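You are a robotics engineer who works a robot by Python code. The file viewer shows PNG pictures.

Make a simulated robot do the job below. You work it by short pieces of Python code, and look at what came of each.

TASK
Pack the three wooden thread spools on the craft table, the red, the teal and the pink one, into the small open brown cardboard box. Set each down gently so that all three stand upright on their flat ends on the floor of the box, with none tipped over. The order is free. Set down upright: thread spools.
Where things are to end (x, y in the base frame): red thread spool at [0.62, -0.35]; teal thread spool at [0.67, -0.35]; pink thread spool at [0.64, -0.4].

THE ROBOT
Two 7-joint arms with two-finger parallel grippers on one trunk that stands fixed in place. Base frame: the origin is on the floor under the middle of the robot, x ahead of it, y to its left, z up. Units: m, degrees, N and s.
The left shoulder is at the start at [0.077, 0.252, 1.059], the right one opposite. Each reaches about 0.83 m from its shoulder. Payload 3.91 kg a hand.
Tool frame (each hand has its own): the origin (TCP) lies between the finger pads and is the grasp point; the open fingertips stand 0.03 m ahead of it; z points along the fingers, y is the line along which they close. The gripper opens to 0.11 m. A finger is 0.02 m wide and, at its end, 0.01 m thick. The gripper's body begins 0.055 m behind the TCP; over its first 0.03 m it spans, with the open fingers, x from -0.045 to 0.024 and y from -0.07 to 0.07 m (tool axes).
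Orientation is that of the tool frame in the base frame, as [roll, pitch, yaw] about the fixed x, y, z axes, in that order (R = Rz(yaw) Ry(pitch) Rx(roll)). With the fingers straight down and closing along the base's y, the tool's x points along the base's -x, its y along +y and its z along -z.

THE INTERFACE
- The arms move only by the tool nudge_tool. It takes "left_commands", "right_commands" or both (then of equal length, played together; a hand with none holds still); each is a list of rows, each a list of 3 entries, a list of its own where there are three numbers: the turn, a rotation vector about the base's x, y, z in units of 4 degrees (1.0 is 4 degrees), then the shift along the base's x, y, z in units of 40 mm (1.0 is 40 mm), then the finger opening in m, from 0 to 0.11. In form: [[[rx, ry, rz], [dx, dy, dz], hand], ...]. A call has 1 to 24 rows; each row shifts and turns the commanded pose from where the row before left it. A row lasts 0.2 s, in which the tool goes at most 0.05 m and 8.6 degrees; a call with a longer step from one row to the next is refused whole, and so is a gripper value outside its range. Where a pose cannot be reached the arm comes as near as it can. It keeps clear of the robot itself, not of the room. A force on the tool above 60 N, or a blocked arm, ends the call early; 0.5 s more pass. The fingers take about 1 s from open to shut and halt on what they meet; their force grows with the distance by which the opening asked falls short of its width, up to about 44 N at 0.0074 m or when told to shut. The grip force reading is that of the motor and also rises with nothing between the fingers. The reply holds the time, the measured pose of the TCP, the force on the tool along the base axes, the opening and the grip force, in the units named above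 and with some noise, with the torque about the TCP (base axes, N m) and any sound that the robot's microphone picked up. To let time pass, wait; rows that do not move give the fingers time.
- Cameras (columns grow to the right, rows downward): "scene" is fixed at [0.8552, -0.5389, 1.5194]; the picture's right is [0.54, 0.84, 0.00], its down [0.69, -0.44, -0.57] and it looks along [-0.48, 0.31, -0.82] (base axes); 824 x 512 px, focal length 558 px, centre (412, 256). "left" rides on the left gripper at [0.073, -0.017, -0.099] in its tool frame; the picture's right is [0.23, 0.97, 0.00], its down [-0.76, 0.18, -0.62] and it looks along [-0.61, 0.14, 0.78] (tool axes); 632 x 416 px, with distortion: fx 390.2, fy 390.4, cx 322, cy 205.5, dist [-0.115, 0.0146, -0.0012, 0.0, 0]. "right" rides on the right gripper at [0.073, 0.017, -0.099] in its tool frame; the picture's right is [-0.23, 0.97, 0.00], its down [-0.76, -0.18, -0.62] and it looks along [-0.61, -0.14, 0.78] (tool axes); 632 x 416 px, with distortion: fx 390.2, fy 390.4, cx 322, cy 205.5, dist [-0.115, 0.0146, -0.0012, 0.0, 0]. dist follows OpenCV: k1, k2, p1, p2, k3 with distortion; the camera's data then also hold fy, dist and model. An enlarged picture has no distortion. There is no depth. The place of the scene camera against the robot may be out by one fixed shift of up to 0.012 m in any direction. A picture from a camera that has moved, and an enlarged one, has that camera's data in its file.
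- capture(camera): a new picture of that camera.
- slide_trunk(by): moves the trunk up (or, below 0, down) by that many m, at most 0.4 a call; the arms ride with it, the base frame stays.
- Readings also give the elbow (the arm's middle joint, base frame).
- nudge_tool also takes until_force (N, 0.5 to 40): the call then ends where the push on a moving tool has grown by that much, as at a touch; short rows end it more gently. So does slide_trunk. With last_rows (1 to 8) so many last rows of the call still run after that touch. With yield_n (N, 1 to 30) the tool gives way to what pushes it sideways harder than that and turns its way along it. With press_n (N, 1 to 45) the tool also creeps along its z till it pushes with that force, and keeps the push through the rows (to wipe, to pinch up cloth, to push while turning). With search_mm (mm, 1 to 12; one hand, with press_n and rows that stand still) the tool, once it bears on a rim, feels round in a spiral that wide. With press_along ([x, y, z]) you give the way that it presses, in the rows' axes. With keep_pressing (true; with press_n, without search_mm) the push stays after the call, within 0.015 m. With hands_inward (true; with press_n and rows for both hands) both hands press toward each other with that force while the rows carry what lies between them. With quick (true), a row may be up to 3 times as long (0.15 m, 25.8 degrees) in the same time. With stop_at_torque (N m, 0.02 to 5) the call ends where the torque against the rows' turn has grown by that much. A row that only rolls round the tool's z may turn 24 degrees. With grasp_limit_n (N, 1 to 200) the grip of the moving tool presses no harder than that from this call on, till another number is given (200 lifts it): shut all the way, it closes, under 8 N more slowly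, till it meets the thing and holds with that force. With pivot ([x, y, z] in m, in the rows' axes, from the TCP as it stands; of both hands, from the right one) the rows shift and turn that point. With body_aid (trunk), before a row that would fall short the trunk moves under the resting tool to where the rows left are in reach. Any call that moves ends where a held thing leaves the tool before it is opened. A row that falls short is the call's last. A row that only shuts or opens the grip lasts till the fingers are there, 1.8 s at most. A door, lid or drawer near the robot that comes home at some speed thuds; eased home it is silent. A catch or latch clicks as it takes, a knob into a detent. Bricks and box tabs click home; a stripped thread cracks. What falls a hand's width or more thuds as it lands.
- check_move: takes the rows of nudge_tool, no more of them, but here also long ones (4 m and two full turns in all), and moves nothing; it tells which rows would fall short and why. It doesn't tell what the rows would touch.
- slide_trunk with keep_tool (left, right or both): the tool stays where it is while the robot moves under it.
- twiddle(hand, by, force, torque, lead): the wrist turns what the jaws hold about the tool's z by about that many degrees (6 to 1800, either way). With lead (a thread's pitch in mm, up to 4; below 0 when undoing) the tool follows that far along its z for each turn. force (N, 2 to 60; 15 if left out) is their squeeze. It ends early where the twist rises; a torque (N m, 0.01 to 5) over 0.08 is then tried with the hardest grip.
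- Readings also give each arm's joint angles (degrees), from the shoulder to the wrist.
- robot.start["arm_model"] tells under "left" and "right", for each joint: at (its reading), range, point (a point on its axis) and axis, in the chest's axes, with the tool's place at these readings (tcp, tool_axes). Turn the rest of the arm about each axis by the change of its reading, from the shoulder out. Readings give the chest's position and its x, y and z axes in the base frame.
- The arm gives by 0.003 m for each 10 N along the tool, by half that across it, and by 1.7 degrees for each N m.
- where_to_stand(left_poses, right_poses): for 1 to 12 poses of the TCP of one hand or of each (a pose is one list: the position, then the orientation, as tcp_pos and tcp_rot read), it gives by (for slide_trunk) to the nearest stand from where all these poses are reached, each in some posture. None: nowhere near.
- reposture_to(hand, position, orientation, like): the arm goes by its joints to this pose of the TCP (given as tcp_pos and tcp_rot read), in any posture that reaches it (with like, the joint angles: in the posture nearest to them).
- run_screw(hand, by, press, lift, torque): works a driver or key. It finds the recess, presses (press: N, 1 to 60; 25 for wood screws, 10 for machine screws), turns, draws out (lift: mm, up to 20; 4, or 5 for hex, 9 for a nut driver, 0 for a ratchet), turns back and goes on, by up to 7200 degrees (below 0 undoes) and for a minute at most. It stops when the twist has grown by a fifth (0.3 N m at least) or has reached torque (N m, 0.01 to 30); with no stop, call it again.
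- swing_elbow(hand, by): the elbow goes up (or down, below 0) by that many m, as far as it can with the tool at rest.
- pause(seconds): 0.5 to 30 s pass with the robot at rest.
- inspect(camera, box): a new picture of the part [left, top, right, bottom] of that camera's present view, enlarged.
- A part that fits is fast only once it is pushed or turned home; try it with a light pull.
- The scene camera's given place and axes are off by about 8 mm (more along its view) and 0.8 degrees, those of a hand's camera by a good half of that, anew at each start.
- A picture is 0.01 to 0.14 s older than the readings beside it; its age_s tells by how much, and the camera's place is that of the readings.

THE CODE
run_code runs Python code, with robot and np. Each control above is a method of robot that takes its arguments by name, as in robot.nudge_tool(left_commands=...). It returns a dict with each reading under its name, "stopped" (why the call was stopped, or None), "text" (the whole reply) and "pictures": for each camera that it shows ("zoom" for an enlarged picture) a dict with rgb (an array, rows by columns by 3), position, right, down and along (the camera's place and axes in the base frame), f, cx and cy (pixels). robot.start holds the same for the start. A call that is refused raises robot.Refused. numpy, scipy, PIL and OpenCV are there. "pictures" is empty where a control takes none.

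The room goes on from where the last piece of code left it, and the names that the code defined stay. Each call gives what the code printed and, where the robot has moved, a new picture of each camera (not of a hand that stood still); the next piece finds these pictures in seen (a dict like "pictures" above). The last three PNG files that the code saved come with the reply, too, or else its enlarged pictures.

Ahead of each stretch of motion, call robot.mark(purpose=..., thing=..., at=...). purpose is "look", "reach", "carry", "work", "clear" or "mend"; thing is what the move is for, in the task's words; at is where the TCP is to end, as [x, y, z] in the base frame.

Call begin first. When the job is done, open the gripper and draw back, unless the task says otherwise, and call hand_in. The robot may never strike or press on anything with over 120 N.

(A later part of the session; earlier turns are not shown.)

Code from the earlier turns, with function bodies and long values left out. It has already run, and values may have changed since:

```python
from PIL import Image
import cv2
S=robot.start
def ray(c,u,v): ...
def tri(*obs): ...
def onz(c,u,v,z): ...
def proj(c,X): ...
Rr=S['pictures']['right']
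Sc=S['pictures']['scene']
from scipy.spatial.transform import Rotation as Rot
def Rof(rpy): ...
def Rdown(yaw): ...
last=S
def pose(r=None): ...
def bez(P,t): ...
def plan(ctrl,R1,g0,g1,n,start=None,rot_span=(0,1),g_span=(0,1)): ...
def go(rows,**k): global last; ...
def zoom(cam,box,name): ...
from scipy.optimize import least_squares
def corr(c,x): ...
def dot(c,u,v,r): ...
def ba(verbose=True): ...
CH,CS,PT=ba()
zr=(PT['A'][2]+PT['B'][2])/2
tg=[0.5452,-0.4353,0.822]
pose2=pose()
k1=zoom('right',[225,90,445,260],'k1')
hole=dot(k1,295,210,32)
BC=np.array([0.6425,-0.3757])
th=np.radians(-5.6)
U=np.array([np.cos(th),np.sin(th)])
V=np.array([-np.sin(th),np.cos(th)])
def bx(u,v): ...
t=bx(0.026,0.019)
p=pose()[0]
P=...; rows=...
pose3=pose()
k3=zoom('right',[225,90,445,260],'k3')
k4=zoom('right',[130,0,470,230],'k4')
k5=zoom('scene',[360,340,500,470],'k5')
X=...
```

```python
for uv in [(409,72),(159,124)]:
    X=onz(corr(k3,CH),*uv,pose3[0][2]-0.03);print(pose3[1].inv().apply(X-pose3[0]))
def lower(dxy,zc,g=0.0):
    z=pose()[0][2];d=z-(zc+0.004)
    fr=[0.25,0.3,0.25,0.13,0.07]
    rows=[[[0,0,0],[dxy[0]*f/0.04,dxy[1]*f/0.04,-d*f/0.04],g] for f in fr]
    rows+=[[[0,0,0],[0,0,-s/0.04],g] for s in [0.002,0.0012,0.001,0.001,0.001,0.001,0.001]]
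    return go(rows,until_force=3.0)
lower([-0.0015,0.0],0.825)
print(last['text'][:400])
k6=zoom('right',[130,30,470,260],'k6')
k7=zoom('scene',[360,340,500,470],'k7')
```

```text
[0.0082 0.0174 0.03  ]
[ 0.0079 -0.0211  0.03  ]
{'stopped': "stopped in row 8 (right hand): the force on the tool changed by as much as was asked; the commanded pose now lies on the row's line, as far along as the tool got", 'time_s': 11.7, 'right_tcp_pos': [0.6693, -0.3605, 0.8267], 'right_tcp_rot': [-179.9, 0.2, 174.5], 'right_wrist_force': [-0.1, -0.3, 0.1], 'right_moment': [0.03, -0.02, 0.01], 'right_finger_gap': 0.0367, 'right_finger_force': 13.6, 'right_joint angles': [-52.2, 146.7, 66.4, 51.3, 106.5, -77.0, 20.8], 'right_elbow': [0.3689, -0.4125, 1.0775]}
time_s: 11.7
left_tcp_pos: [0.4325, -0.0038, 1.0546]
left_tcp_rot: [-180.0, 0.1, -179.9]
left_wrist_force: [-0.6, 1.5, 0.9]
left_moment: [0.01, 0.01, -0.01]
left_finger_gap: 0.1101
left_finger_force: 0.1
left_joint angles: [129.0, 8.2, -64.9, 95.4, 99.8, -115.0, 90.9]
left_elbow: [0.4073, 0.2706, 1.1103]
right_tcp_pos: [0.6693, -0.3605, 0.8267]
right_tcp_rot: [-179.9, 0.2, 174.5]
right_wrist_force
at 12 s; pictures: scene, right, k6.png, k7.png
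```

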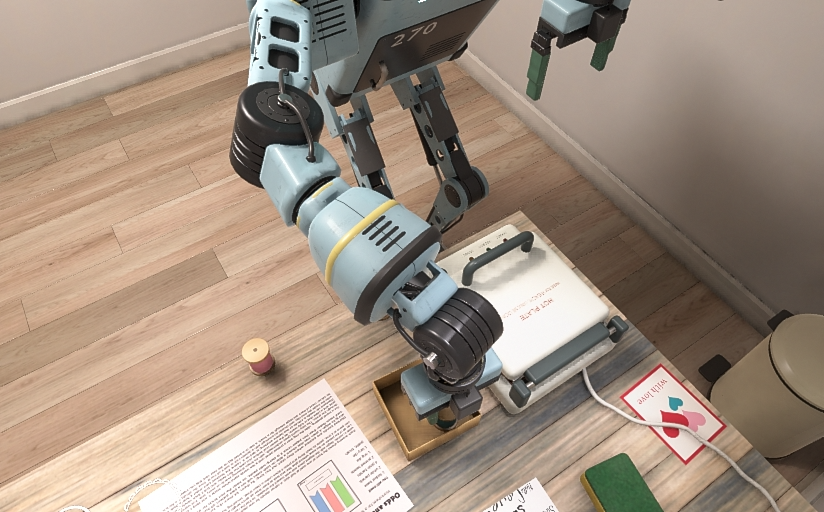

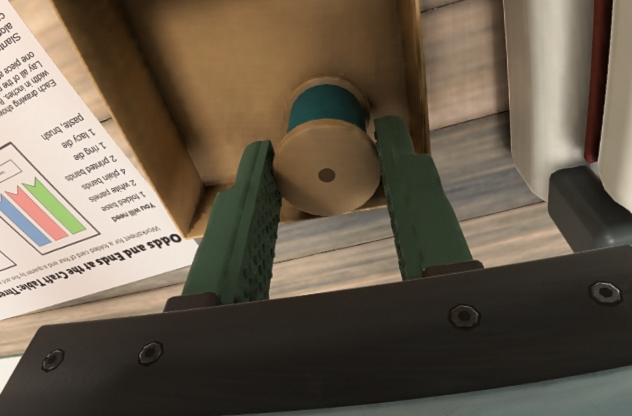

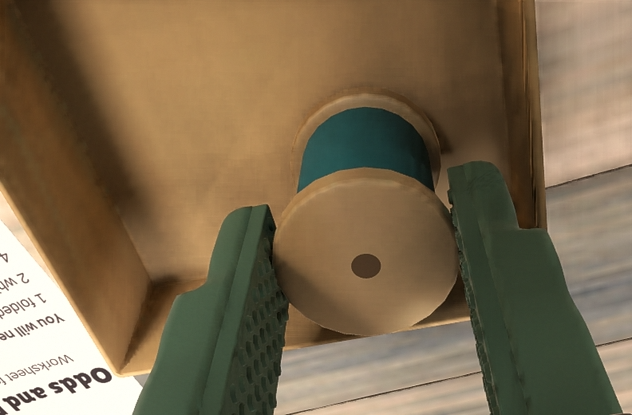

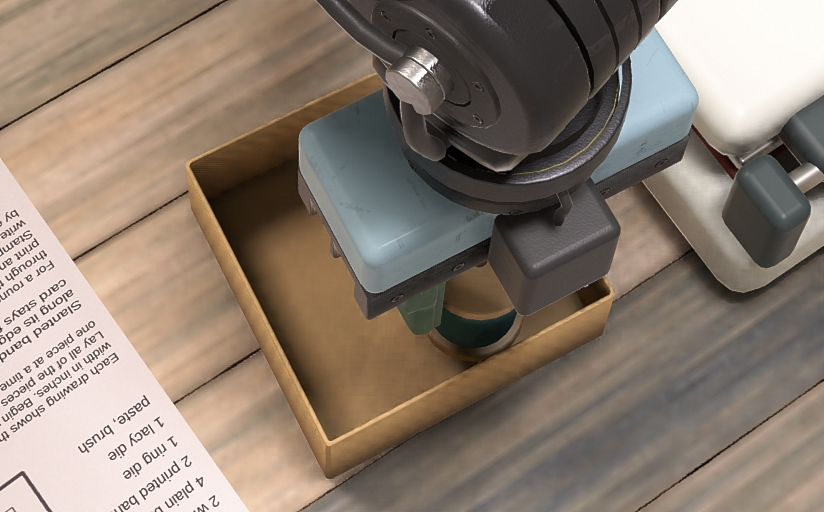

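```python
p=pose()[0]
robot.mark(purpose='clear',thing='teal thread spool',at=[p[0],p[1],p[2]])
go([[[0,0,0],[0,0,0],0.045]])
assert last['right_finger_gap']>0.042
p=pose()[0];tg=[0.4718,-0.3468,0.822]
robot.mark(purpose='reach',thing='red thread spool',at=tg)
rows,P=plan([[p[0],p[1],0.885],[p[0]+0.005,p[1],0.895],[0.57,-0.354,0.895],[tg[0]-0.005,tg[1],0.895],[tg[0],tg[1],0.885],tg],Rdown(-5.6),0.045,0.058,16,g_span=(0.25,0.45))
print(P)
print(robot.check_move(right_commands=rows)['text'])
go(rows)
pose4=pose()
m1=zoom('right',[225,60,445,230],'m1')
m2=zoom('scene',[360,340,500,470],'m2')
```

```text
{'stopped': None, 'time_s': 12.1, 'right_tcp_pos': [0.6693, -0.3605, 0.8266], 'right_tcp_rot': [-179.8, 0.2, 174.5], 'right_wrist_force': [0.9, 0.3, -0.2], 'right_mean force': [-0.29, 0.16, 0.19], 'right_moment': [-0.02, -0.01, -0.01], 'right_finger_gap': 0.0446, 'right_finger_force': 0.1, 'right_joint angles': [-52.2, 146.7, 66.4, 51.4, 106.5, -77.0, 20.8], 'right_elbow': [0.3689, -0.4125, 1.0775]}
[[ 0.6693 -0.3605  0.8266]
 [ 0.6693 -0.3605  0.8335]
 [ 0.6691 -0.3605  0.8448]
 [ 0.667  -0.3603  0.8596]
 [ 0.6573 -0.3596  0.8746]
 [ 0.6388 -0.3584  0.8836]
 [ 0.6168 -0.3569  0.8882]
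 [ 0.5931 -0.3553  0.8903]
 [ 0.5687 -0.3536  0.8909]
 [ 0.5443 -0.352   0.89  ]
 [ 0.5206 -0.3504  0.8874]
 [ 0.4988 -0.3488  0.8819]
 [ 0.4814 -0.3476  0.8712]
 [ 0.4735 -0.347   0.8551]
 [ 0.4719 -0.3468  0.8402]
 [ 0.4718 -0.3468  0.8289]
 [ 0.4718 -0.3468  0.822 ]]
every row is in reach
{'stopped': None, 'time_s': 15.5, 'right_tcp_pos': [0.4711, -0.346, 0.822], 'right_tcp_rot': [-180.0, -0.2, 174.4], 'right_wrist_force': [0.2, -0.1, 0.7], 'right_moment': [0.02, 0.02, -0.02], 'right_finger_gap': 0.0579, 'right_finger_force': 0.2, 'right_joint angles': [-39.6, 116.7, 59.1, 111.8, 92.2, -73.5, 51.5], 'right_elbow': [0.2491, -0.5382, 1.1]}
at 16 s; pictures: scene, right, m1.png, m2.png
```

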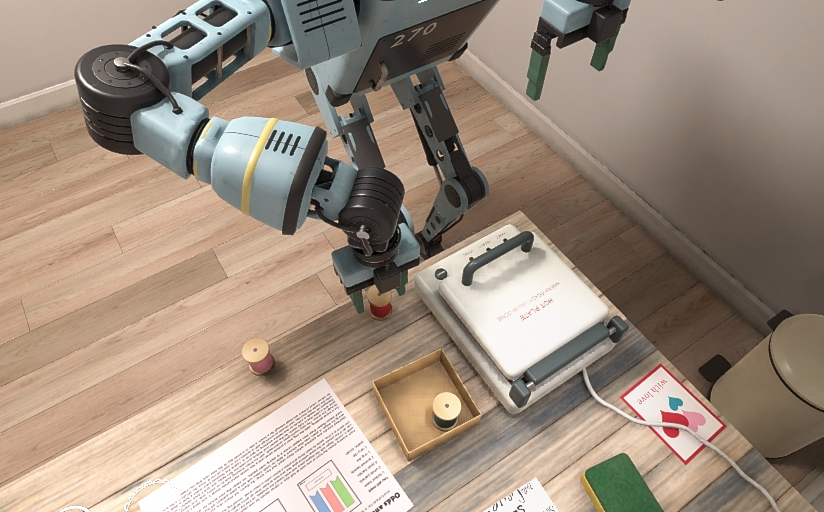

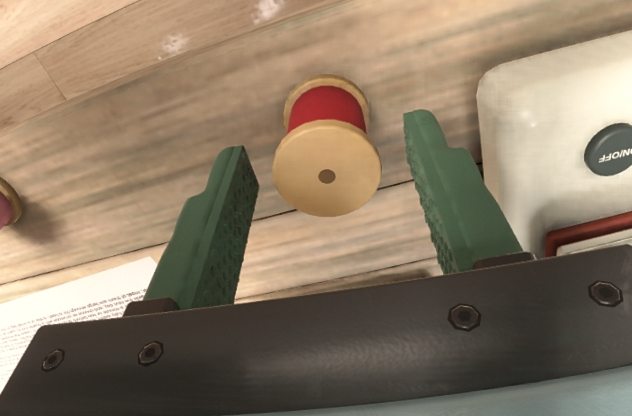

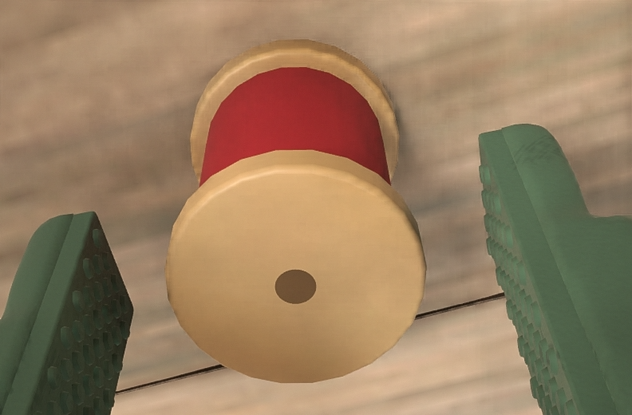

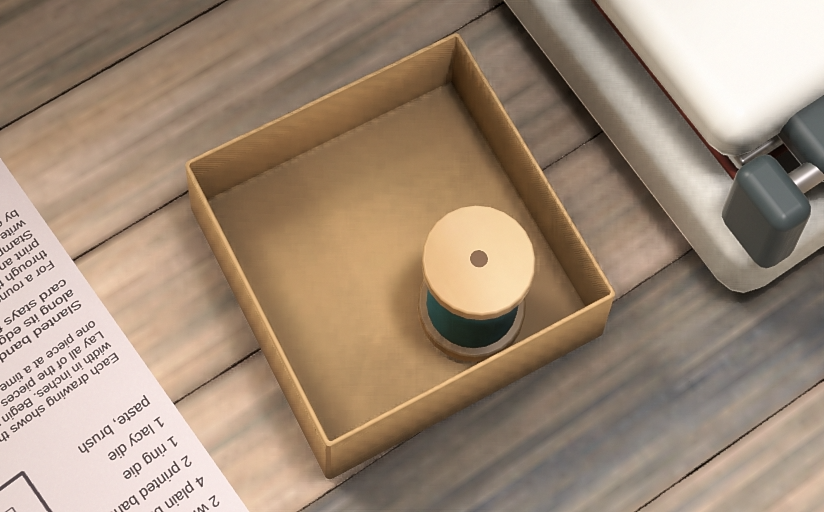

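```python
X=onz(corr(m2,CS),*dot(m2,479,259,15),0.8105);print('teal now',X,(X[:2]-BC)@U,(X[:2]-BC)@V)
go([[[0,0,0],[0,0,0],0.0]],grasp_limit_n=16)
assert 0.033<last['right_finger_gap']<0.040
zg=pose()[0][2]
t=bx(-0.025,0.0205);p=pose()[0];print(t)
robot.mark(purpose='carry',thing='red thread spool',at=[t[0],t[1],zg+0.003])
rows,P=plan([[p[0],p[1],0.88],[p[0]+0.01,p[1],0.905],[t[0],t[1],0.91],[t[0],t[1],0.895],[t[0],t[1],0.866]],Rdown(-5.6),0,0,12)
print(P)
go(rows)
pose5=pose()
n1=zoom('right',[130,0,470,260],'n1')
n2=zoom('scene',[360,340,500,470],'n2')
```

```text
teal now [ 0.6701 -0.3614  0.8105] 0.026120162958074317 0.016920183913497897
{'stopped': None, 'time_s': 17.6, 'right_tcp_pos': [0.4719, -0.3464, 0.8215], 'right_tcp_rot': [-180.0, -0.1, 174.4], 'right_wrist_force': [-0.3, 0.1, 0.4], 'right_mean force': [-0.23, 0.09, -0.09], 'right_moment': [-0.04, -0.02, 0.0], 'right_finger_gap': 0.0368, 'right_finger_force': 12.8, 'right_joint angles': [-39.5, 116.6, 59.0, 111.9, 92.2, -73.5, 51.5], 'right_elbow': [0.2491, -0.5382, 1.1]}
[ 0.6196 -0.3529]
[[ 0.4719 -0.3464  0.8215]
 [ 0.472  -0.3464  0.8291]
 [ 0.473  -0.3464  0.8421]
 [ 0.4775 -0.3466  0.859 ]
 [ 0.4899 -0.3471  0.8756]
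 [ 0.5096 -0.3479  0.8875]
 [ 0.5326 -0.3489  0.8946]
 [ 0.5566 -0.35    0.898 ]
 [ 0.5796 -0.351   0.8981]
 [ 0.6001 -0.352   0.8946]
 [ 0.615  -0.3526  0.8857]
 [ 0.6194 -0.3528  0.8736]
 [ 0.6196 -0.3529  0.866 ]]
{'stopped': 'stopped in row 6 (right hand): the held thing left the tool; the commanded pose is now the measured one', 'time_s': 19.5, 'right_tcp_pos': [0.5288, -0.3488, 0.8959], 'right_tcp_rot': [-180.0, -0.1, 174.4], 'right_wrist_force': [-0.3, 0.5, -0.5], 'right_moment': [0.01, -0.02, -0.01], 'right_finger_gap': 0.0227, 'right_finger_force': 0.2, 'right_joint angles': [-36.0, 123.4, 64.7, 98.4, 100.8, -81.6, 43.9], 'right_elbow': [0.2724, -0.5169, 1.1253]}
at 20 s; pictures: scene, right, n1.png, n2.png
```

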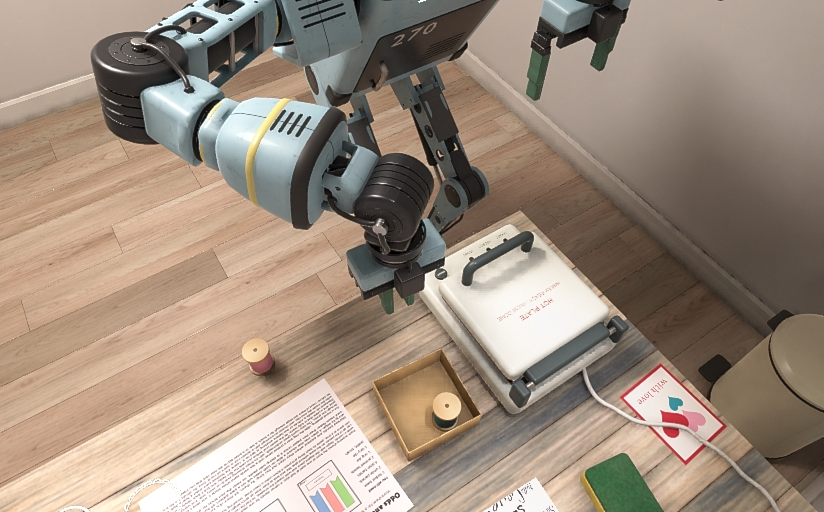

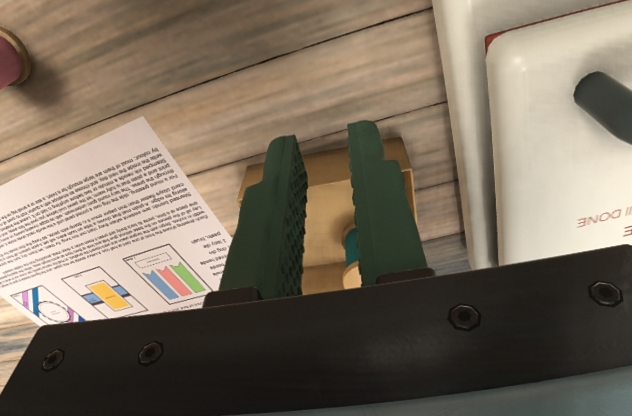

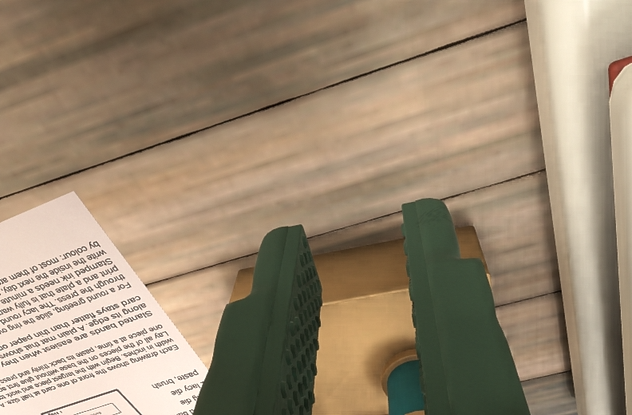

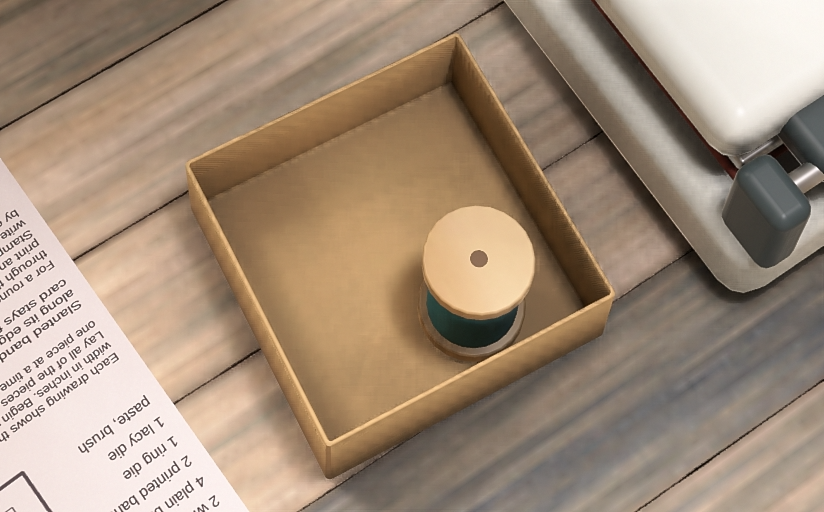

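```python
print(last['text'])
a=robot.capture(camera='left');Image.fromarray(a['pictures']['left']['rgb']).save('l.png');print(a['text'])
o1=zoom('scene',[300,200,480,350],'o1')
o2=zoom('scene',[0,100,420,420],'o2')
```

```text
time_s: 19.5
left_tcp_pos: [0.4326, -0.0037, 1.0546]
left_tcp_rot: [-180.0, 0.1, -179.9]
left_wrist_force: [0.3, -0.1, 0.4]
left_moment: [0.03, 0.01, -0.01]
left_finger_gap: 0.1101
left_finger_force: 0.1
left_joint angles: [129.0, 8.2, -64.9, 95.4, 99.8, -115.0, 90.9]
left_elbow: [0.4077, 0.2722, 1.1124]
right_tcp_pos: [0.5288, -0.3488, 0.8959]
right_tcp_rot: [-180.0, -0.1, 174.4]
right_wrist_force: [-0.3, 0.5, -0.5]
right_moment: [0.01, -0.02, -0.01]
right_finger_gap: 0.0227
right_finger_force: 0.2
right_joint angles: [-36.0, 123.4, 64.7, 98.4, 100.8, -81.6, 43.9]
right_elbow: [0.2724, -0.5169, 1.1253]
right joints allow a turn about the tool's z of: [130.0, -210.0]
trunk travel left (down, up): [-0.323, 0.191]
chest position: [0.0598, -0.0006, 1.0711]
chest axes: [[0.8448, 0.0, -0.5352], [0.0, 1.0, -0.0001], [0.5352, 0.0001, 0.8448]]
heard: thud
stopped in row 6 (right hand): the held thing left the tool; the commanded pose is now the measured one
taken
at 21 s; pictures: l.png, o1.png, o2.png
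```

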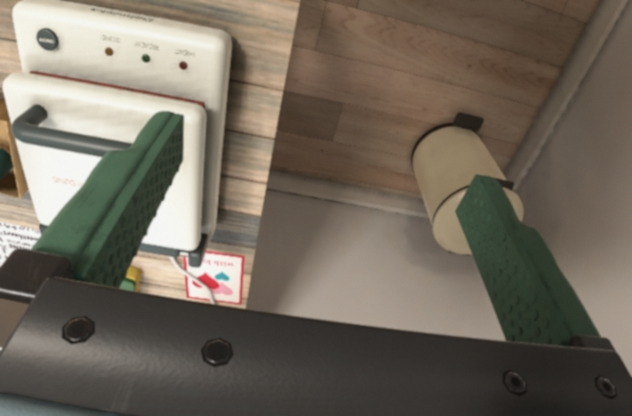

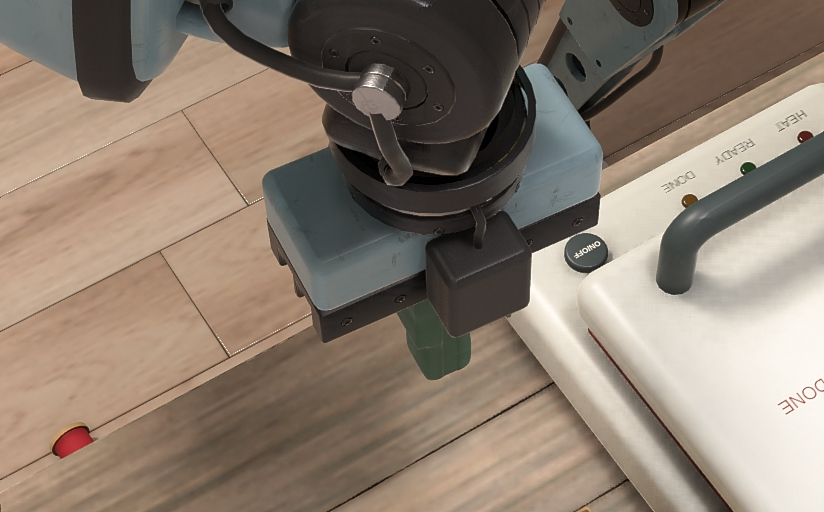

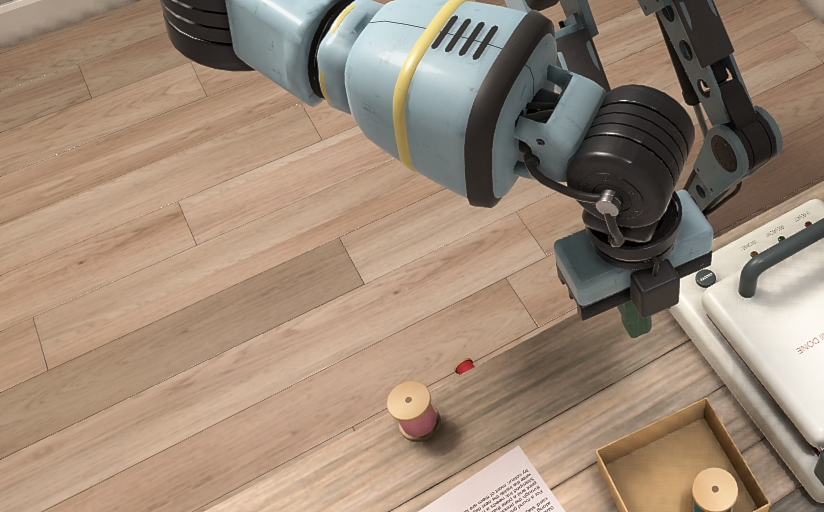

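```python
print(onz(corr(o1,CS),75,445,0.019),onz(corr(o2,CS),465,368,0.019))
def findred(c):
    im=c['rgb'].astype(int);m=((im[...,0]>110)&(im[...,0]>2.3*im[...,1])&(im[...,0]>2.0*im[...,2])).astype(np.uint8)
    n,l,st,ce=cv2.connectedComponentsWithStats(m)
    return [(ce[i],st[i,4]) for i in range(1,n) if st[i,4]>=4]
for i in range(4):
    r=robot.pause(seconds=1.0)
    c=robot.capture(camera='scene')['pictures']['scene']
    print(r['time_s'],[(np.round(q),s,onz(corr(c,CS),*q,0.019)) for q,s in findred(c) if q[0]<420], [l for l in r['text'].split('\n') if 'heard' in l])
Image.fromarray(c['rgb']).save('s.png')
```

```text
[ 0.0121 -0.4263  0.019 ] [ 0.0099 -0.4274  0.019 ]
21.9 [(array([290., 329.]), np.int32(47), array([ 0.0048, -0.4273,  0.019 ]))] []
22.9 [(array([290., 329.]), np.int32(46), array([ 0.0046, -0.427 ,  0.019 ]))] []
23.9 [(array([290., 329.]), np.int32(46), array([ 0.0046, -0.427 ,  0.019 ]))] []
24.9 [(array([290., 329.]), np.int32(46), array([ 0.0046, -0.427 ,  0.019 ]))] []
at 25 s; pictures: scene, right, s.png
```

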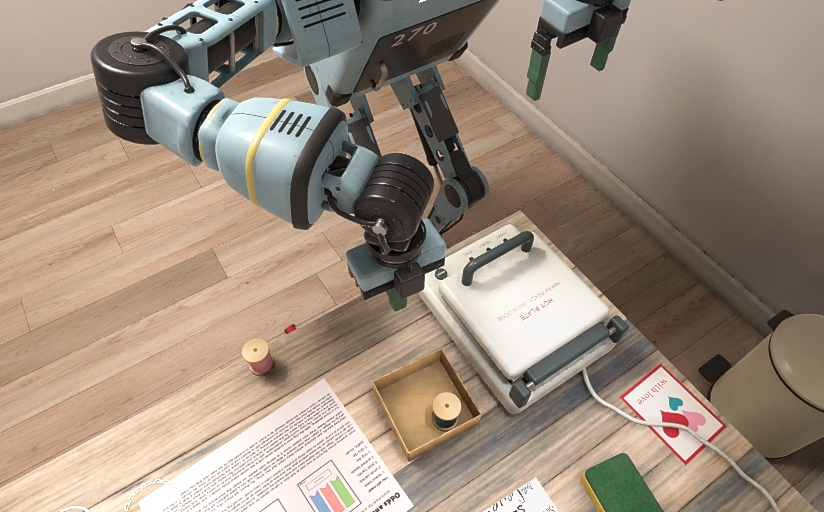

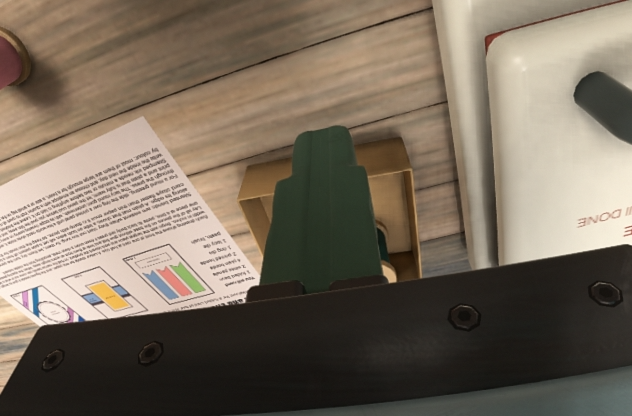

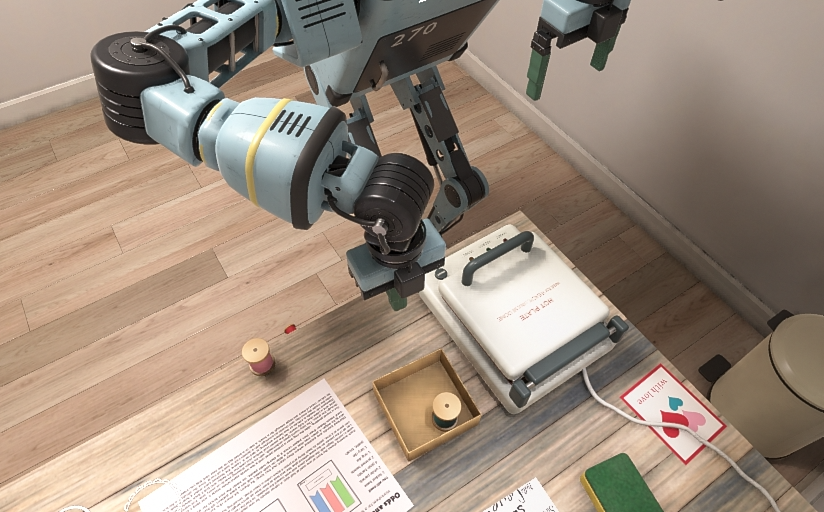

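```python
o3=zoom('scene',[250,300,330,355],'o3')
Image.fromarray(o3['rgb'][156:356,262:562]).resize((1200,800),Image.BICUBIC).save('o3b.png')
for z in (0.04,0.08,0.15):
  for yaw in (0,90,180,-90):
    r=robot.where_to_stand(right_poses=[[0.005,-0.427,z,180,0,180+yaw]]);print(z,yaw,r['text'])
print('table edge',[onz(corr(Sc,CS),u,v,0.758) for u,v in [(523,211),(412,268),(0,480),(793,511)]])
```

```text
0.04 0 by: -0.3
0.04 90 by: -0.3
0.04 180 by: -0.3
0.04 -90 by: -0.3
0.08 0 by: -0.3
0.08 90 by: -0.3
0.08 180 by: -0.3
0.08 -90 by: -0.3
0.15 0 by: -0.3
0.15 90 by: -0.3
0.15 180 by: -0.3
0.15 -90 by: -0.3
table edge [array([ 0.437 , -0.0302,  0.758 ]), array([ 0.4322, -0.2629,  0.758 ]), array([ 0.4194, -0.9009,  0.758 ]), array([ 1.0097, -0.0557,  0.758 ])]
at 25 s; pictures: scene, o3.png, o3b.png
```

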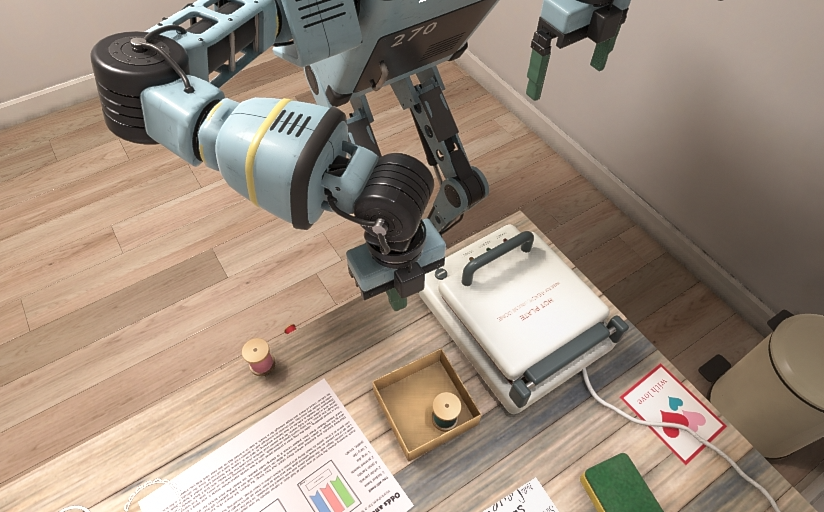

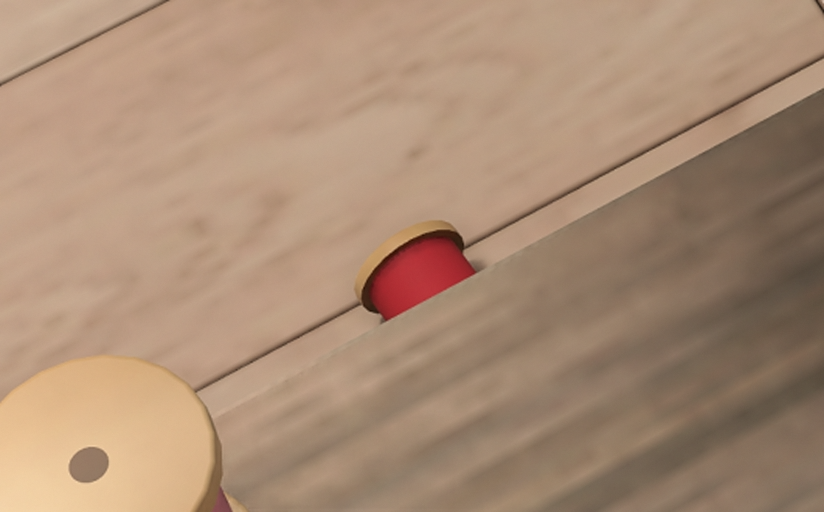

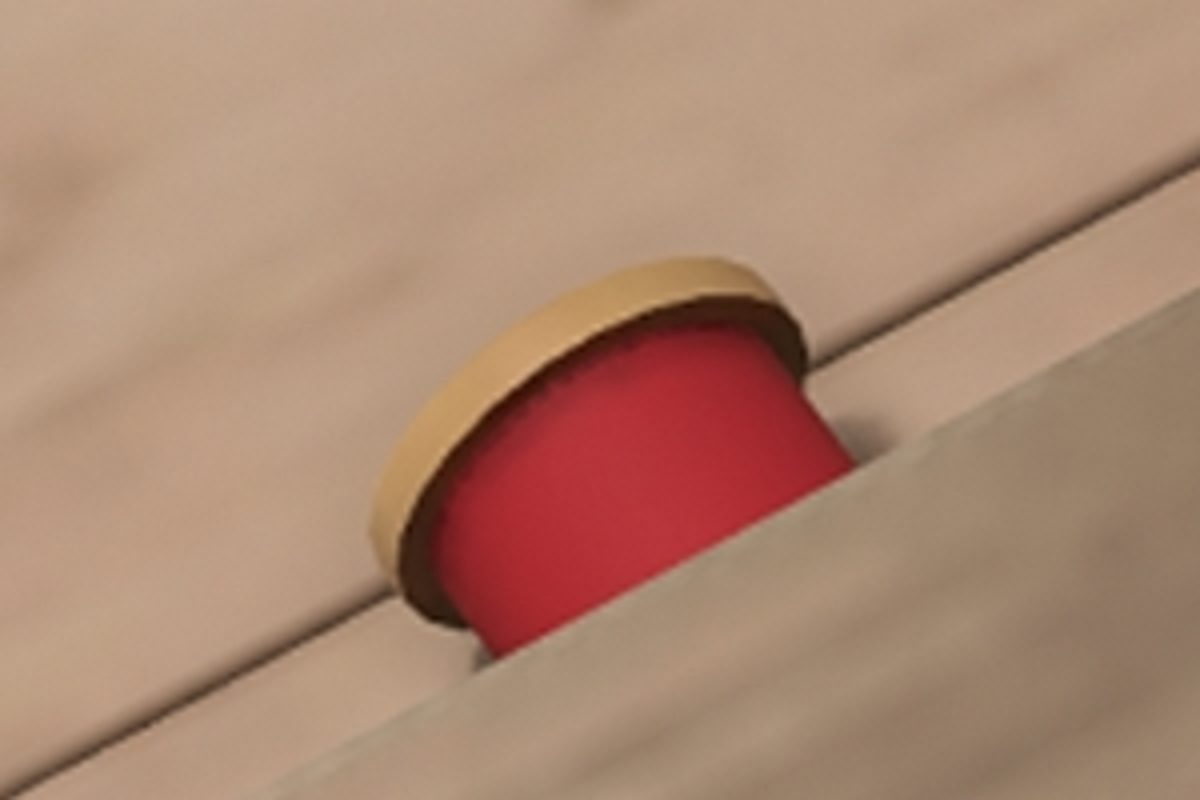

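```python
c=corr(o3,CS)
Fl=onz(c,410,268,0.019);e1=onz(c,475,273,0.019)-onz(c,463,253,0.019);e2=onz(c,386,320,0.019)-onz(c,375,303,0.019)
print('flange',Fl,np.degrees(np.arctan2(e1[1],e1[0])),np.degrees(np.arctan2(e2[1],e2[0])),onz(c,430.5,296.5,0.019))
sc=corr(Sc,CS)
print('left wall',[onz(sc,u,v,0) for u,v in [(456,65),(560,172),(700,315)]],'back wall',[onz(sc,u,v,0) for u,v in [(0,128),(100,92)]])
print('bin',onz(sc,720,365,0.02))
rc=corr(Rr,CH)
print('leg',onz(rc,452,10,0.0),onz(rc,452,10,0.15),onz(rc,472,100,0.15),onz(rc,590,85,0.5))
print('feet',onz(sc,372,285,0.0),onz(sc,428,255,0.0))
for b in (35,40,45,50,55,60):
    R=Rot.from_euler('y',b,degrees=True)*Rdown(0)
    tcp=np.array([0.033,-0.427,0.019])-0.015*R.apply([0,0,1])
    print(b,R.apply([0,0,1]),tcp,robot.where_to_stand(right_poses=[list(map(float,np.r_[tcp,R.as_euler('xyz',degrees=True)]))])['text'])
last=r if 'right_tcp_pos' in r else last
Rf=Rot.from_euler('y',45,degrees=True)*Rdown(0)
rows,P=plan([[0.36,-0.38,0.92],[0.17,-0.45,0.92],[0.14,-0.46,0.7],[0.10,-0.43,0.47]],Rf,0,0.07,24,rot_span=(0.25,1))
print(P,np.linalg.norm(np.diff(P,axis=0),axis=1).max())
lp=(np.array(last['left_tcp_pos']),Rof(last['left_tcp_rot']))
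lrows,LP=plan([[0.41,0.1,1.04],[0.38,0.17,0.95]],lp[1],0.11,0.11,24,start=lp)
print(robot.check_move(right_commands=rows,left_commands=lrows)['text'])
```

```text
flange [ 0.0048 -0.4277  0.019 ] 0.42686518916229377 2.586917234295454 [ 0.0178 -0.4266  0.019 ]
left wall [array([-0.7834,  0.7502,  0.    ]), array([-0.0523,  0.7062,  0.    ]), array([ 0.6427,  0.6671, -0.    ])] back wall [array([-1.4406, -1.0051,  0.    ]), array([-1.4469, -0.611 ,  0.    ])]
bin [0.789  0.5701 0.02  ]
leg [ 0.5188 -0.0909  0.    ] [ 0.4809 -0.1291  0.15  ] [ 0.7155 -0.0865  0.15  ] [0.5512 0.0097 0.5   ]
feet [-0.0054 -0.1346  0.    ] [-0.0055  0.0826  0.    ]
35 [-0.5736  0.     -0.8192] [ 0.0416 -0.427   0.0313] by: -0.3
40 [-0.6428  0.     -0.766 ] [ 0.0426 -0.427   0.0305] by: -0.3
45 [-0.7071  0.     -0.7071] [ 0.0436 -0.427   0.0296] by: None
50 [-0.766   0.     -0.6428] [ 0.0445 -0.427   0.0286] by: None
55 [-0.8192  0.     -0.5736] [ 0.0453 -0.427   0.0276] by: None
60 [-0.866  0.    -0.5  ] [ 0.046  -0.427   0.0265] by: None
[[ 0.5288 -0.3488  0.8959]
 [ 0.5188 -0.3507  0.8973]
 [ 0.5037 -0.3537  0.8992]
 [ 0.4841 -0.3579  0.9014]
 [ 0.4604 -0.3633  0.9034]
 [ 0.4331 -0.3699  0.9046]
 [ 0.4026 -0.3778  0.9042]
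 [ 0.3696 -0.3867  0.9014]
 [ 0.3349 -0.3965  0.8948]
 [ 0.2996 -0.4067  0.8832]
 [ 0.2654 -0.4167  0.8653]
 [ 0.2339 -0.4258  0.841 ]
 [ 0.2066 -0.4332  0.8109]
 [ 0.184  -0.4386  0.7767]
 [ 0.1659 -0.4421  0.7402]
 [ 0.1515 -0.4439  0.703 ]
 [ 0.14   -0.4442  0.6662]
 [ 0.1308 -0.4435  0.6307]
 [ 0.1233 -0.442   0.5973]
 [ 0.1172 -0.44    0.5665]
 [ 0.112  -0.4377  0.5389]
 [ 0.1078 -0.4353  0.5149]
 [ 0.1044 -0.4331  0.4952]
 [ 0.1017 -0.4313  0.4801]
 [ 0.1    -0.43    0.47  ]] 0.041331171543169
right hand would fall short: row 20, 21, 22, 23, 24 (row 20: joint 1 at its end (1 is at the shoulder); short by 0.008 m and 1.0 degrees; another posture of the arm reaches the last pose; with body_aid the robot looks for a place from which the rows are in reach)
at 25 s; pictures: scene
```

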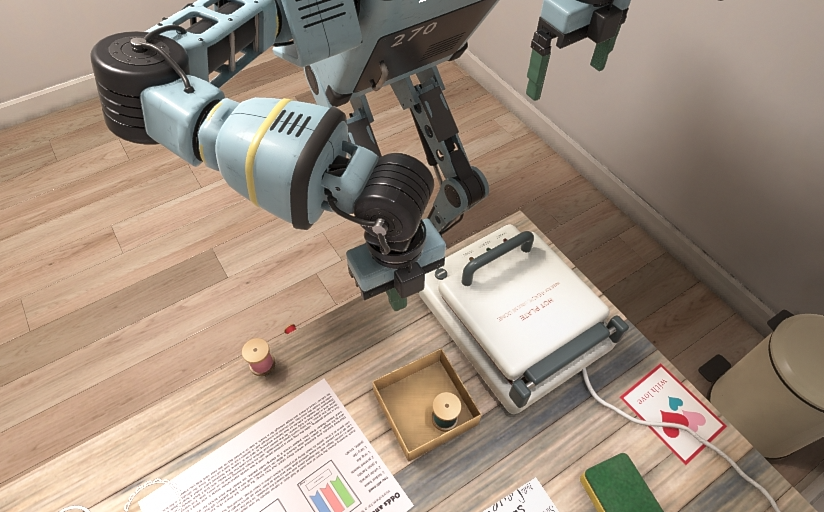

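```python
import time
AM=S['arm_model']
def fk(q,chest,hand='right'):
    m=AM[hand];Rm=np.eye(3);t=np.zeros(3);pts=[]
    for a,p,at,qi in zip(m['axis'],m['point'],m['at'],q):
        p=np.array(p);a=np.array(a)/np.linalg.norm(a)
        pts.append(Rm@p+t)
        Ri=Rot.from_rotvec(a*np.radians(qi-at)).as_matrix()
        t=Rm@(p-Ri@p)+t;Rm=Rm@Ri
    cp,CA=chest
    tcp=Rm@np.array(m['tcp'])+t;T=Rm@np.array(m['tool_axes']).T
    return cp+CA@tcp,Rot.from_matrix(CA@T),np.array([cp+CA@p for p in pts])
def chest_of(r):return np.array(r['chest position']),np.array(r['chest axes']).T
ch=chest_of(last);q0=np.array(last['right_joint angles'])
a,b,pts=fk(q0,ch);print(a,b.as_euler('xyz',degrees=True),pts,last['right_elbow'])
for e in (2,10,20,30,40):
    q=q0.copy();q[3]=e;pp=fk(q,ch)[2];print(e,np.linalg.norm(pp[5]-pp[1]))
print('wrist to tcp',np.linalg.norm(a-pts[5]))
t0=time.time()
def lowest(x,y):
    lo,hi=-0.15,0.2
    for i in range(7):
        z=(lo+hi)/2
        ok=robot.where_to_stand(right_poses=[[x,y,z,180,0,180]])['text']!='by: None'
        if ok:hi=z
        else:lo=z
    return hi
B=[]
for x,y in [(-0.25,-0.43),(-0.1,-0.43),(0.05,-0.43),(0.2,-0.43),(0.35,-0.43),(0.05,-0.6)]:
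    B.append((x,y,lowest(x,y)));print(B[-1],time.time()-t0)
```

```text
[ 0.5294 -0.3493  0.8946] [179.9737  -0.126  174.4829] [[ 0.0767 -0.1826  1.0604]
 [ 0.0767 -0.2526  1.0604]
 [ 0.1278 -0.336   1.0807]
 [ 0.2728 -0.5155  1.1245]
 [ 0.3679 -0.4777  1.1154]
 [ 0.5299 -0.3493  1.0847]
 [ 0.5298 -0.3494  1.0297]] [0.2724, -0.5169, 1.1253]
2 0.6410166411244959
10 0.6428650054887486
20 0.6407789607154051
30 0.6338244487628245
40 0.6220545188208886
wrist to tcp 0.19004298244581705
(-0.25, -0.43, 0.1453125) 0.8129351139068604
(-0.1, -0.43, 0.041406250000000006) 1.594081163406372
(0.05, -0.43, -0.007812499999999992) 2.3937973976135254
(0.2, -0.43, -0.013281249999999993) 3.2011289596557617
(0.35, -0.43, 0.019531250000000007) 3.9889731407165527
(0.05, -0.6, 0.07695312500000001) 5.058457374572754
at 25 s; pictures: scene
```

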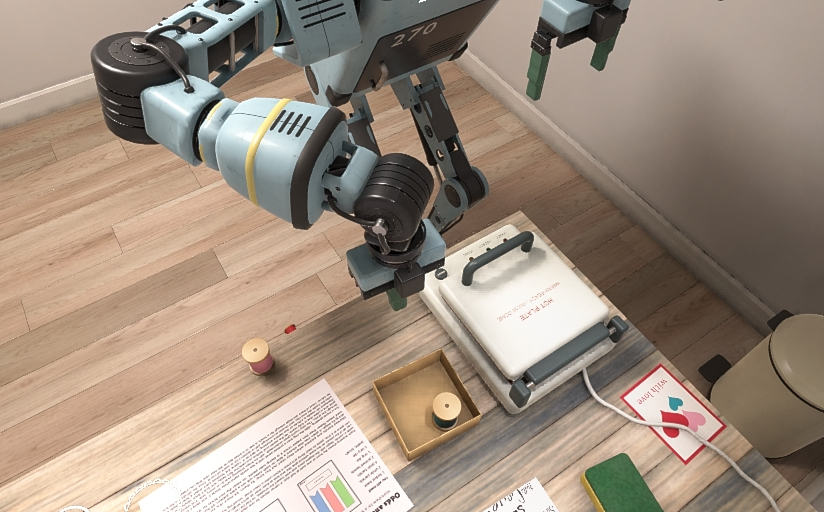

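```python
LO,HI=np.array(AM['right']['range']).T
def ik(p,R,chest,qs,w=0.002,hand='right'):
    qs=np.clip(np.array(qs,float),LO+1.5,HI-1.5)
    def f(q):
        a,b,_=fk(q,chest,hand);return np.r_[(a-p)*100,np.degrees((b*R.inv()).as_rotvec())*0.3,w*(q-qs)]
    s=least_squares(f,qs,bounds=(LO+1,HI-1));return s.x,np.linalg.norm(s.fun[:6])
tp=np.array([0.11,-0.43,0.45])
for seed in ([10,40,10,80,90,-40,60],[10,40,10,80,160,-80,0],[10,40,10,80,0,80,0],[20,60,10,80,120,-80,30],[0,25,10,80,150,-80,0]):
    q,e=ik(tp,Rf,ch,seed);print(np.round(q),e,fk(q,ch)[2][3])
pit=60
chl=(np.array([0.14,0,0.76]),Rot.from_euler('y',pit,degrees=True).as_matrix())
for seed in ([40,30,10,40,120,-40,30],[40,30,-40,40,120,-40,30],[40,30,50,40,120,-40,30]):
    q,e=ik(np.array([0.05,-0.427,0.03]),Rf,chl,seed);print('low',np.round(q),e,fk(q,chl)[2][3])
qT,e=ik(tp,Rf,ch,[20,55,30,80,120,-80,30]);print(qT)
for s in np.linspace(0,1,11):
    a,b,pp=fk(q0+(qT-q0)*s,ch);print(round(s,1),a,b.apply([0,0,1]),'wrist',pp[5],'elb',pp[3])
for ctrl,rs in [([[0.30,-0.38,0.93],[0.1,-0.42,0.95],[0.06,-0.45,0.7],tp],(0.5,1)),([[0.30,-0.42,0.93],[0.1,-0.55,0.95],[0.06,-0.55,0.7],tp],(0.5,1)),([[0.30,-0.38,0.92],[0.17,-0.45,0.92],[0.14,-0.46,0.7],tp],(0.55,1))]:
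    rows,P=plan(ctrl,Rf,0,0.07,24,rot_span=rs)
    print(np.linalg.norm(np.diff(P,axis=0),axis=1).max(),robot.check_move(right_commands=rows)['text'])
```

```text
[ 21.  47. -38.  78.  56. -87.  15.] 0.0013340785803907832 [ 0.0542 -0.4848  0.8212]
[ 22.  48. -40.  78.  57. -86.  16.] 0.0017863370604465293 [ 0.0585 -0.4879  0.8238]
[  32.   53.  -57.   78. -114.   79. -160.] 0.002596847159167951 [ 0.0898 -0.5044  0.8411]
[ 22.  48. -39.  78.  56. -86.  15.] 0.0011269694753260515 [ 0.0567 -0.4866  0.8227]
[ 20.  46. -35.  78.  53. -89.  14.] 0.0016353909849322076 [ 0.0478 -0.4797  0.817 ]
low [ 46.  35. -46.  50.  53. -64.   5.] 0.0011554812545577745 [ 0.1029 -0.4271  0.462 ]
low [ 56.  40. -72.  50.  70. -55.  10.] 0.0009331623290216124 [ 0.1399 -0.4439  0.4693]
low [ 41.  30. -28.  50.  40. -69.  -0.] 0.001417452695055484 [ 0.0808 -0.406   0.4543]
[ 18.755   44.7738 -32.0618  78.1204  51.8244 -89.7072  12.9333]
0.0 [ 0.5294 -0.3493  0.8946] [-0.0021  0.0007 -1.    ] wrist [ 0.5299 -0.3493  1.0847] elb [ 0.2728 -0.5155  1.1245]
0.1 [ 0.5102 -0.4478  0.8772] [-0.0199 -0.0967 -0.9951] wrist [ 0.5142 -0.4294  1.0663] elb [ 0.232  -0.5423  1.1207]
0.2 [ 0.4706 -0.5336  0.8521] [-0.0759 -0.1617 -0.9839] wrist [ 0.4851 -0.5029  1.0391] elb [ 0.1903 -0.5632  1.1081]
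0.3 [ 0.4159 -0.6002  0.8166] [-0.1585 -0.1892 -0.9691] wrist [ 0.4462 -0.5642  1.0008] elb [ 0.15   -0.5775  1.0869]
0.4 [ 0.3531 -0.6429  0.7704] [-0.2551 -0.1805 -0.9499] wrist [ 0.4017 -0.6086  0.9509] elb [ 0.113  -0.5848  1.0578]
0.5 [ 0.2892 -0.6596  0.7153] [-0.3549 -0.1431 -0.9239] wrist [ 0.3568 -0.6325  0.8908] elb [ 0.0815 -0.5845  1.0221]
0.6 [ 0.2305 -0.6507  0.655 ] [-0.45   -0.0896 -0.8885] wrist [ 0.3162 -0.6337  0.8238] elb [ 0.0569 -0.5767  0.9814]
0.7 [ 0.1816 -0.6187  0.5941] [-0.5356 -0.0351 -0.8438] wrist [ 0.2835 -0.6121  0.7543] elb [ 0.0405 -0.5614  0.938 ]
0.8 [ 0.1449 -0.5677  0.5372] [-0.609   0.0053 -0.7932] wrist [ 0.2608 -0.5688  0.6879] elb [ 0.0329 -0.5391  0.894 ]
0.9 [ 0.1213 -0.503   0.4884] [-0.6676  0.0194 -0.7443] wrist [ 0.2483 -0.5067  0.6297] elb [ 0.034  -0.5102  0.8519]
1.0 [ 0.11 -0.43  0.45] [-0.7071  0.0001 -0.7071] wrist [ 0.2445 -0.43    0.5843] elb [ 0.0433 -0.4758  0.814 ]
0.04580018376971937 right hand would fall short: row 9, 10, 11, 12, 13, 14 (row 9: joint 4 at its end (1 is at the shoulder); short by 0.022 m and 0.0 degrees; another posture of the arm reaches the last pose; with body_aid the robot looks for a place from which the rows are in reach)
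0.04778800796431612 every row is in reach
0.04281141890831752 right hand would fall short: row 10, 11, 12, 13, 24 (row 10: joint 4 at its end (1 is at the shoulder); short by 0.03 m and 0.0 degrees; another posture of the arm reaches the last pose; with body_aid the robot looks for a place from which the rows are in reach)
at 25 s; pictures: scene
```

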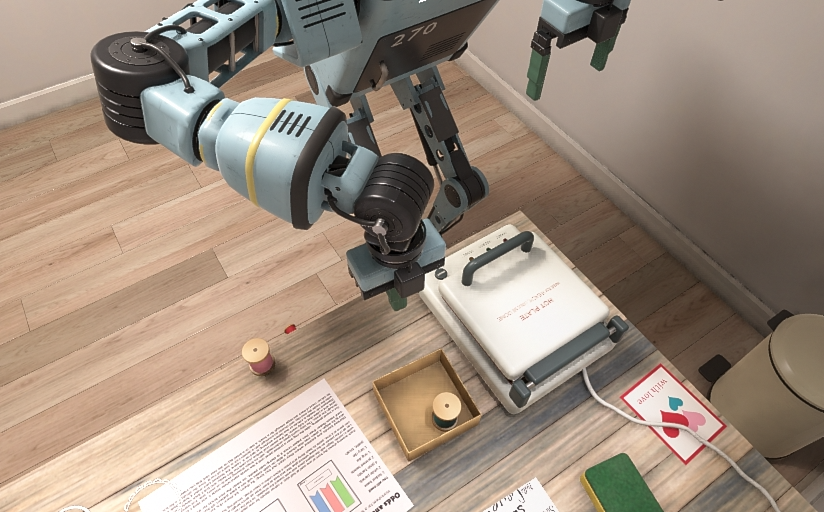

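```python
rows,P=plan([[0.30,-0.42,0.93],[0.1,-0.55,0.95],[0.06,-0.55,0.7],tp],Rf,0,0.07,24,rot_span=(0.5,1),g_span=(0.3,0.9))
lrows,LP=plan([[0.43,0.1,1.04],[0.42,0.2,0.96]],lp[1],0.11,0.11,24,start=lp)
txt=robot.check_move(right_commands=rows,left_commands=lrows)['text'];print(txt)
assert txt=='every row is in reach'
robot.mark(purpose='mend',thing='red thread spool',at=[0.05,-0.427,0.03])
go(rows,left_commands=lrows);print(last['text'])
```

```text
every row is in reach
{'stopped': None, 'time_s': 30.1, 'right_tcp_pos': [0.1113, -0.4306, 0.4486], 'right_tcp_rot': [179.7, -44.7, -179.6], 'right_wrist_force': [0.3, -0.2, -0.2], 'right_moment': [0.02, -0.01, 0.01], 'right_finger_gap': 0.0711, 'right_finger_force': 0.0, 'right_joint angles': [14.8, 38.4, -20.2, 77.6, 42.8, -94.8, 7.2], 'right_elbow': [0.0243, -0.4522, 0.7987]}
time_s: 30.1
left_tcp_pos: [0.4193, 0.1999, 0.9631]
left_tcp_rot: [-180.0, 0.1, -179.9]
left_wrist_force: [-0.5, 1.0, -0.9]
left_moment: [0.0, -0.01, 0.03]
left_finger_gap: 0.1101
left_finger_force: 0.1
left_joint angles: [132.8, 49.4, -84.9, 123.2, 103.0, -97.1, 75.0]
left_elbow: [0.3113, 0.4822, 1.1064]
right_tcp_pos: [0.1113, -0.4306, 0.4486]
right_tcp_rot: [179.7, -44.7, -179.6]
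right_wrist_force: [0.3, -0.2, -0.2]
right_moment: [0.02, -0.01, 0.01]
right_finger_gap: 0.0711
right_finger_force: 0.0
right_joint angles: [14.8, 38.4, -20.2, 77.6, 42.8, -94.8, 7.2]
right_elbow: [0.0243, -0.4522, 0.7987]
left joints allow a turn about the tool's z of: [250.0, -100.0]
right joints allow a turn about the tool's z of: [220.0, -190.0]
trunk travel left (down, up): [-0.323, 0.191]
chest position: [0.06, 0.0005, 1.0711]
chest axes: [[0.8452, 0.0, -0.5345], [-0.0001, 1.0, 0.0], [0.5345, 0.0, 0.8452]]
at 30 s; pictures: scene, right, left
```

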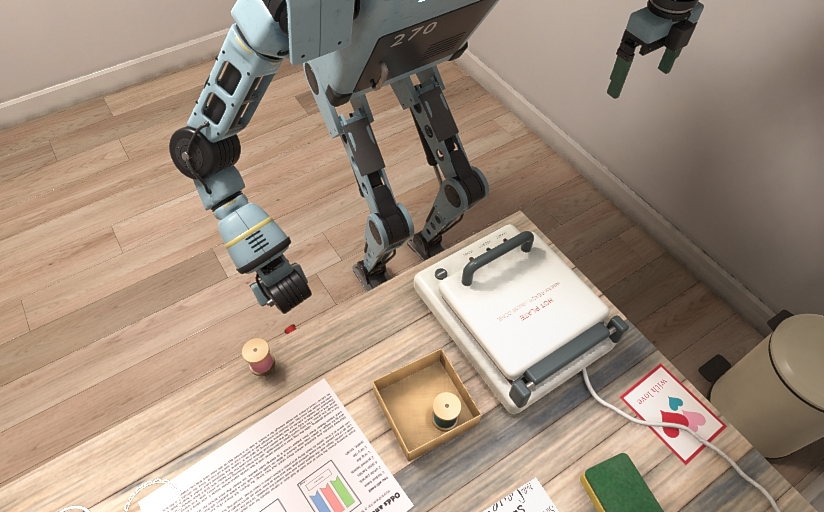

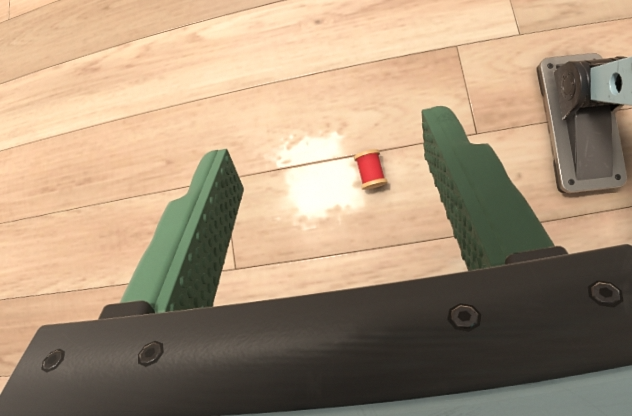

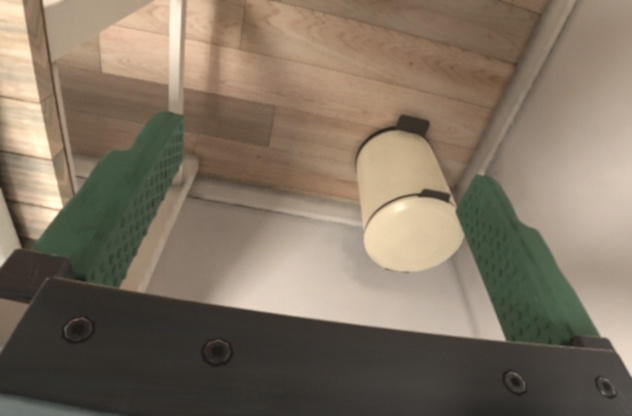

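```python
Lp=seen['left'];E=[onz(Lp,u,v,0.758) for u,v in [(27,5),(45,100),(62,200)]];print(E)
r1=zoom('right',[330,140,410,200],'r1');pose6=pose()
assert max(e[1] for e in E)<0.03
r=robot.slide_trunk(by=-0.18);last=r;print(r['text'])
```

```text
[array([ 0.4416, -0.0247,  0.758 ]), array([ 0.5205, -0.0225,  0.758 ]), array([ 0.6333, -0.0261,  0.758 ])]
time_s: 32.8
left_tcp_pos: [0.4192, 0.1987, 0.7817]
left_tcp_rot: [-179.9, 0.1, -179.9]
left_wrist_force: [-0.3, 0.2, 0.1]
left_moment: [-0.01, -0.03, 0.01]
left_finger_gap: 0.1101
left_finger_force: 0.0
left_joint angles: [120.2, 45.9, -56.3, 131.2, 100.3, -114.0, 85.1]
left_elbow: [0.3641, 0.4724, 0.8412]
right_tcp_pos: [0.1111, -0.4293, 0.2689]
right_tcp_rot: [179.8, -44.6, -179.6]
right_wrist_force: [-0.1, 0.8, 0.3]
right_moment: [0.02, 0.01, 0.02]
right_finger_gap: 0.0711
right_finger_force: 0.0
right_joint angles: [17.1, 38.6, -16.5, 82.6, 41.2, -93.1, 7.7]
right_elbow: [0.0298, -0.4564, 0.6272]
trunk travel left (down, up): [-0.143, 0.371]
chest position: [0.1039, 0.0003, 0.8908]
chest axes: [[0.7384, 0.0, -0.6743], [0.0, 1.0, 0.0], [0.6743, 0.0001, 0.7384]]
at 33 s; pictures: scene, right, left, r1.png
```

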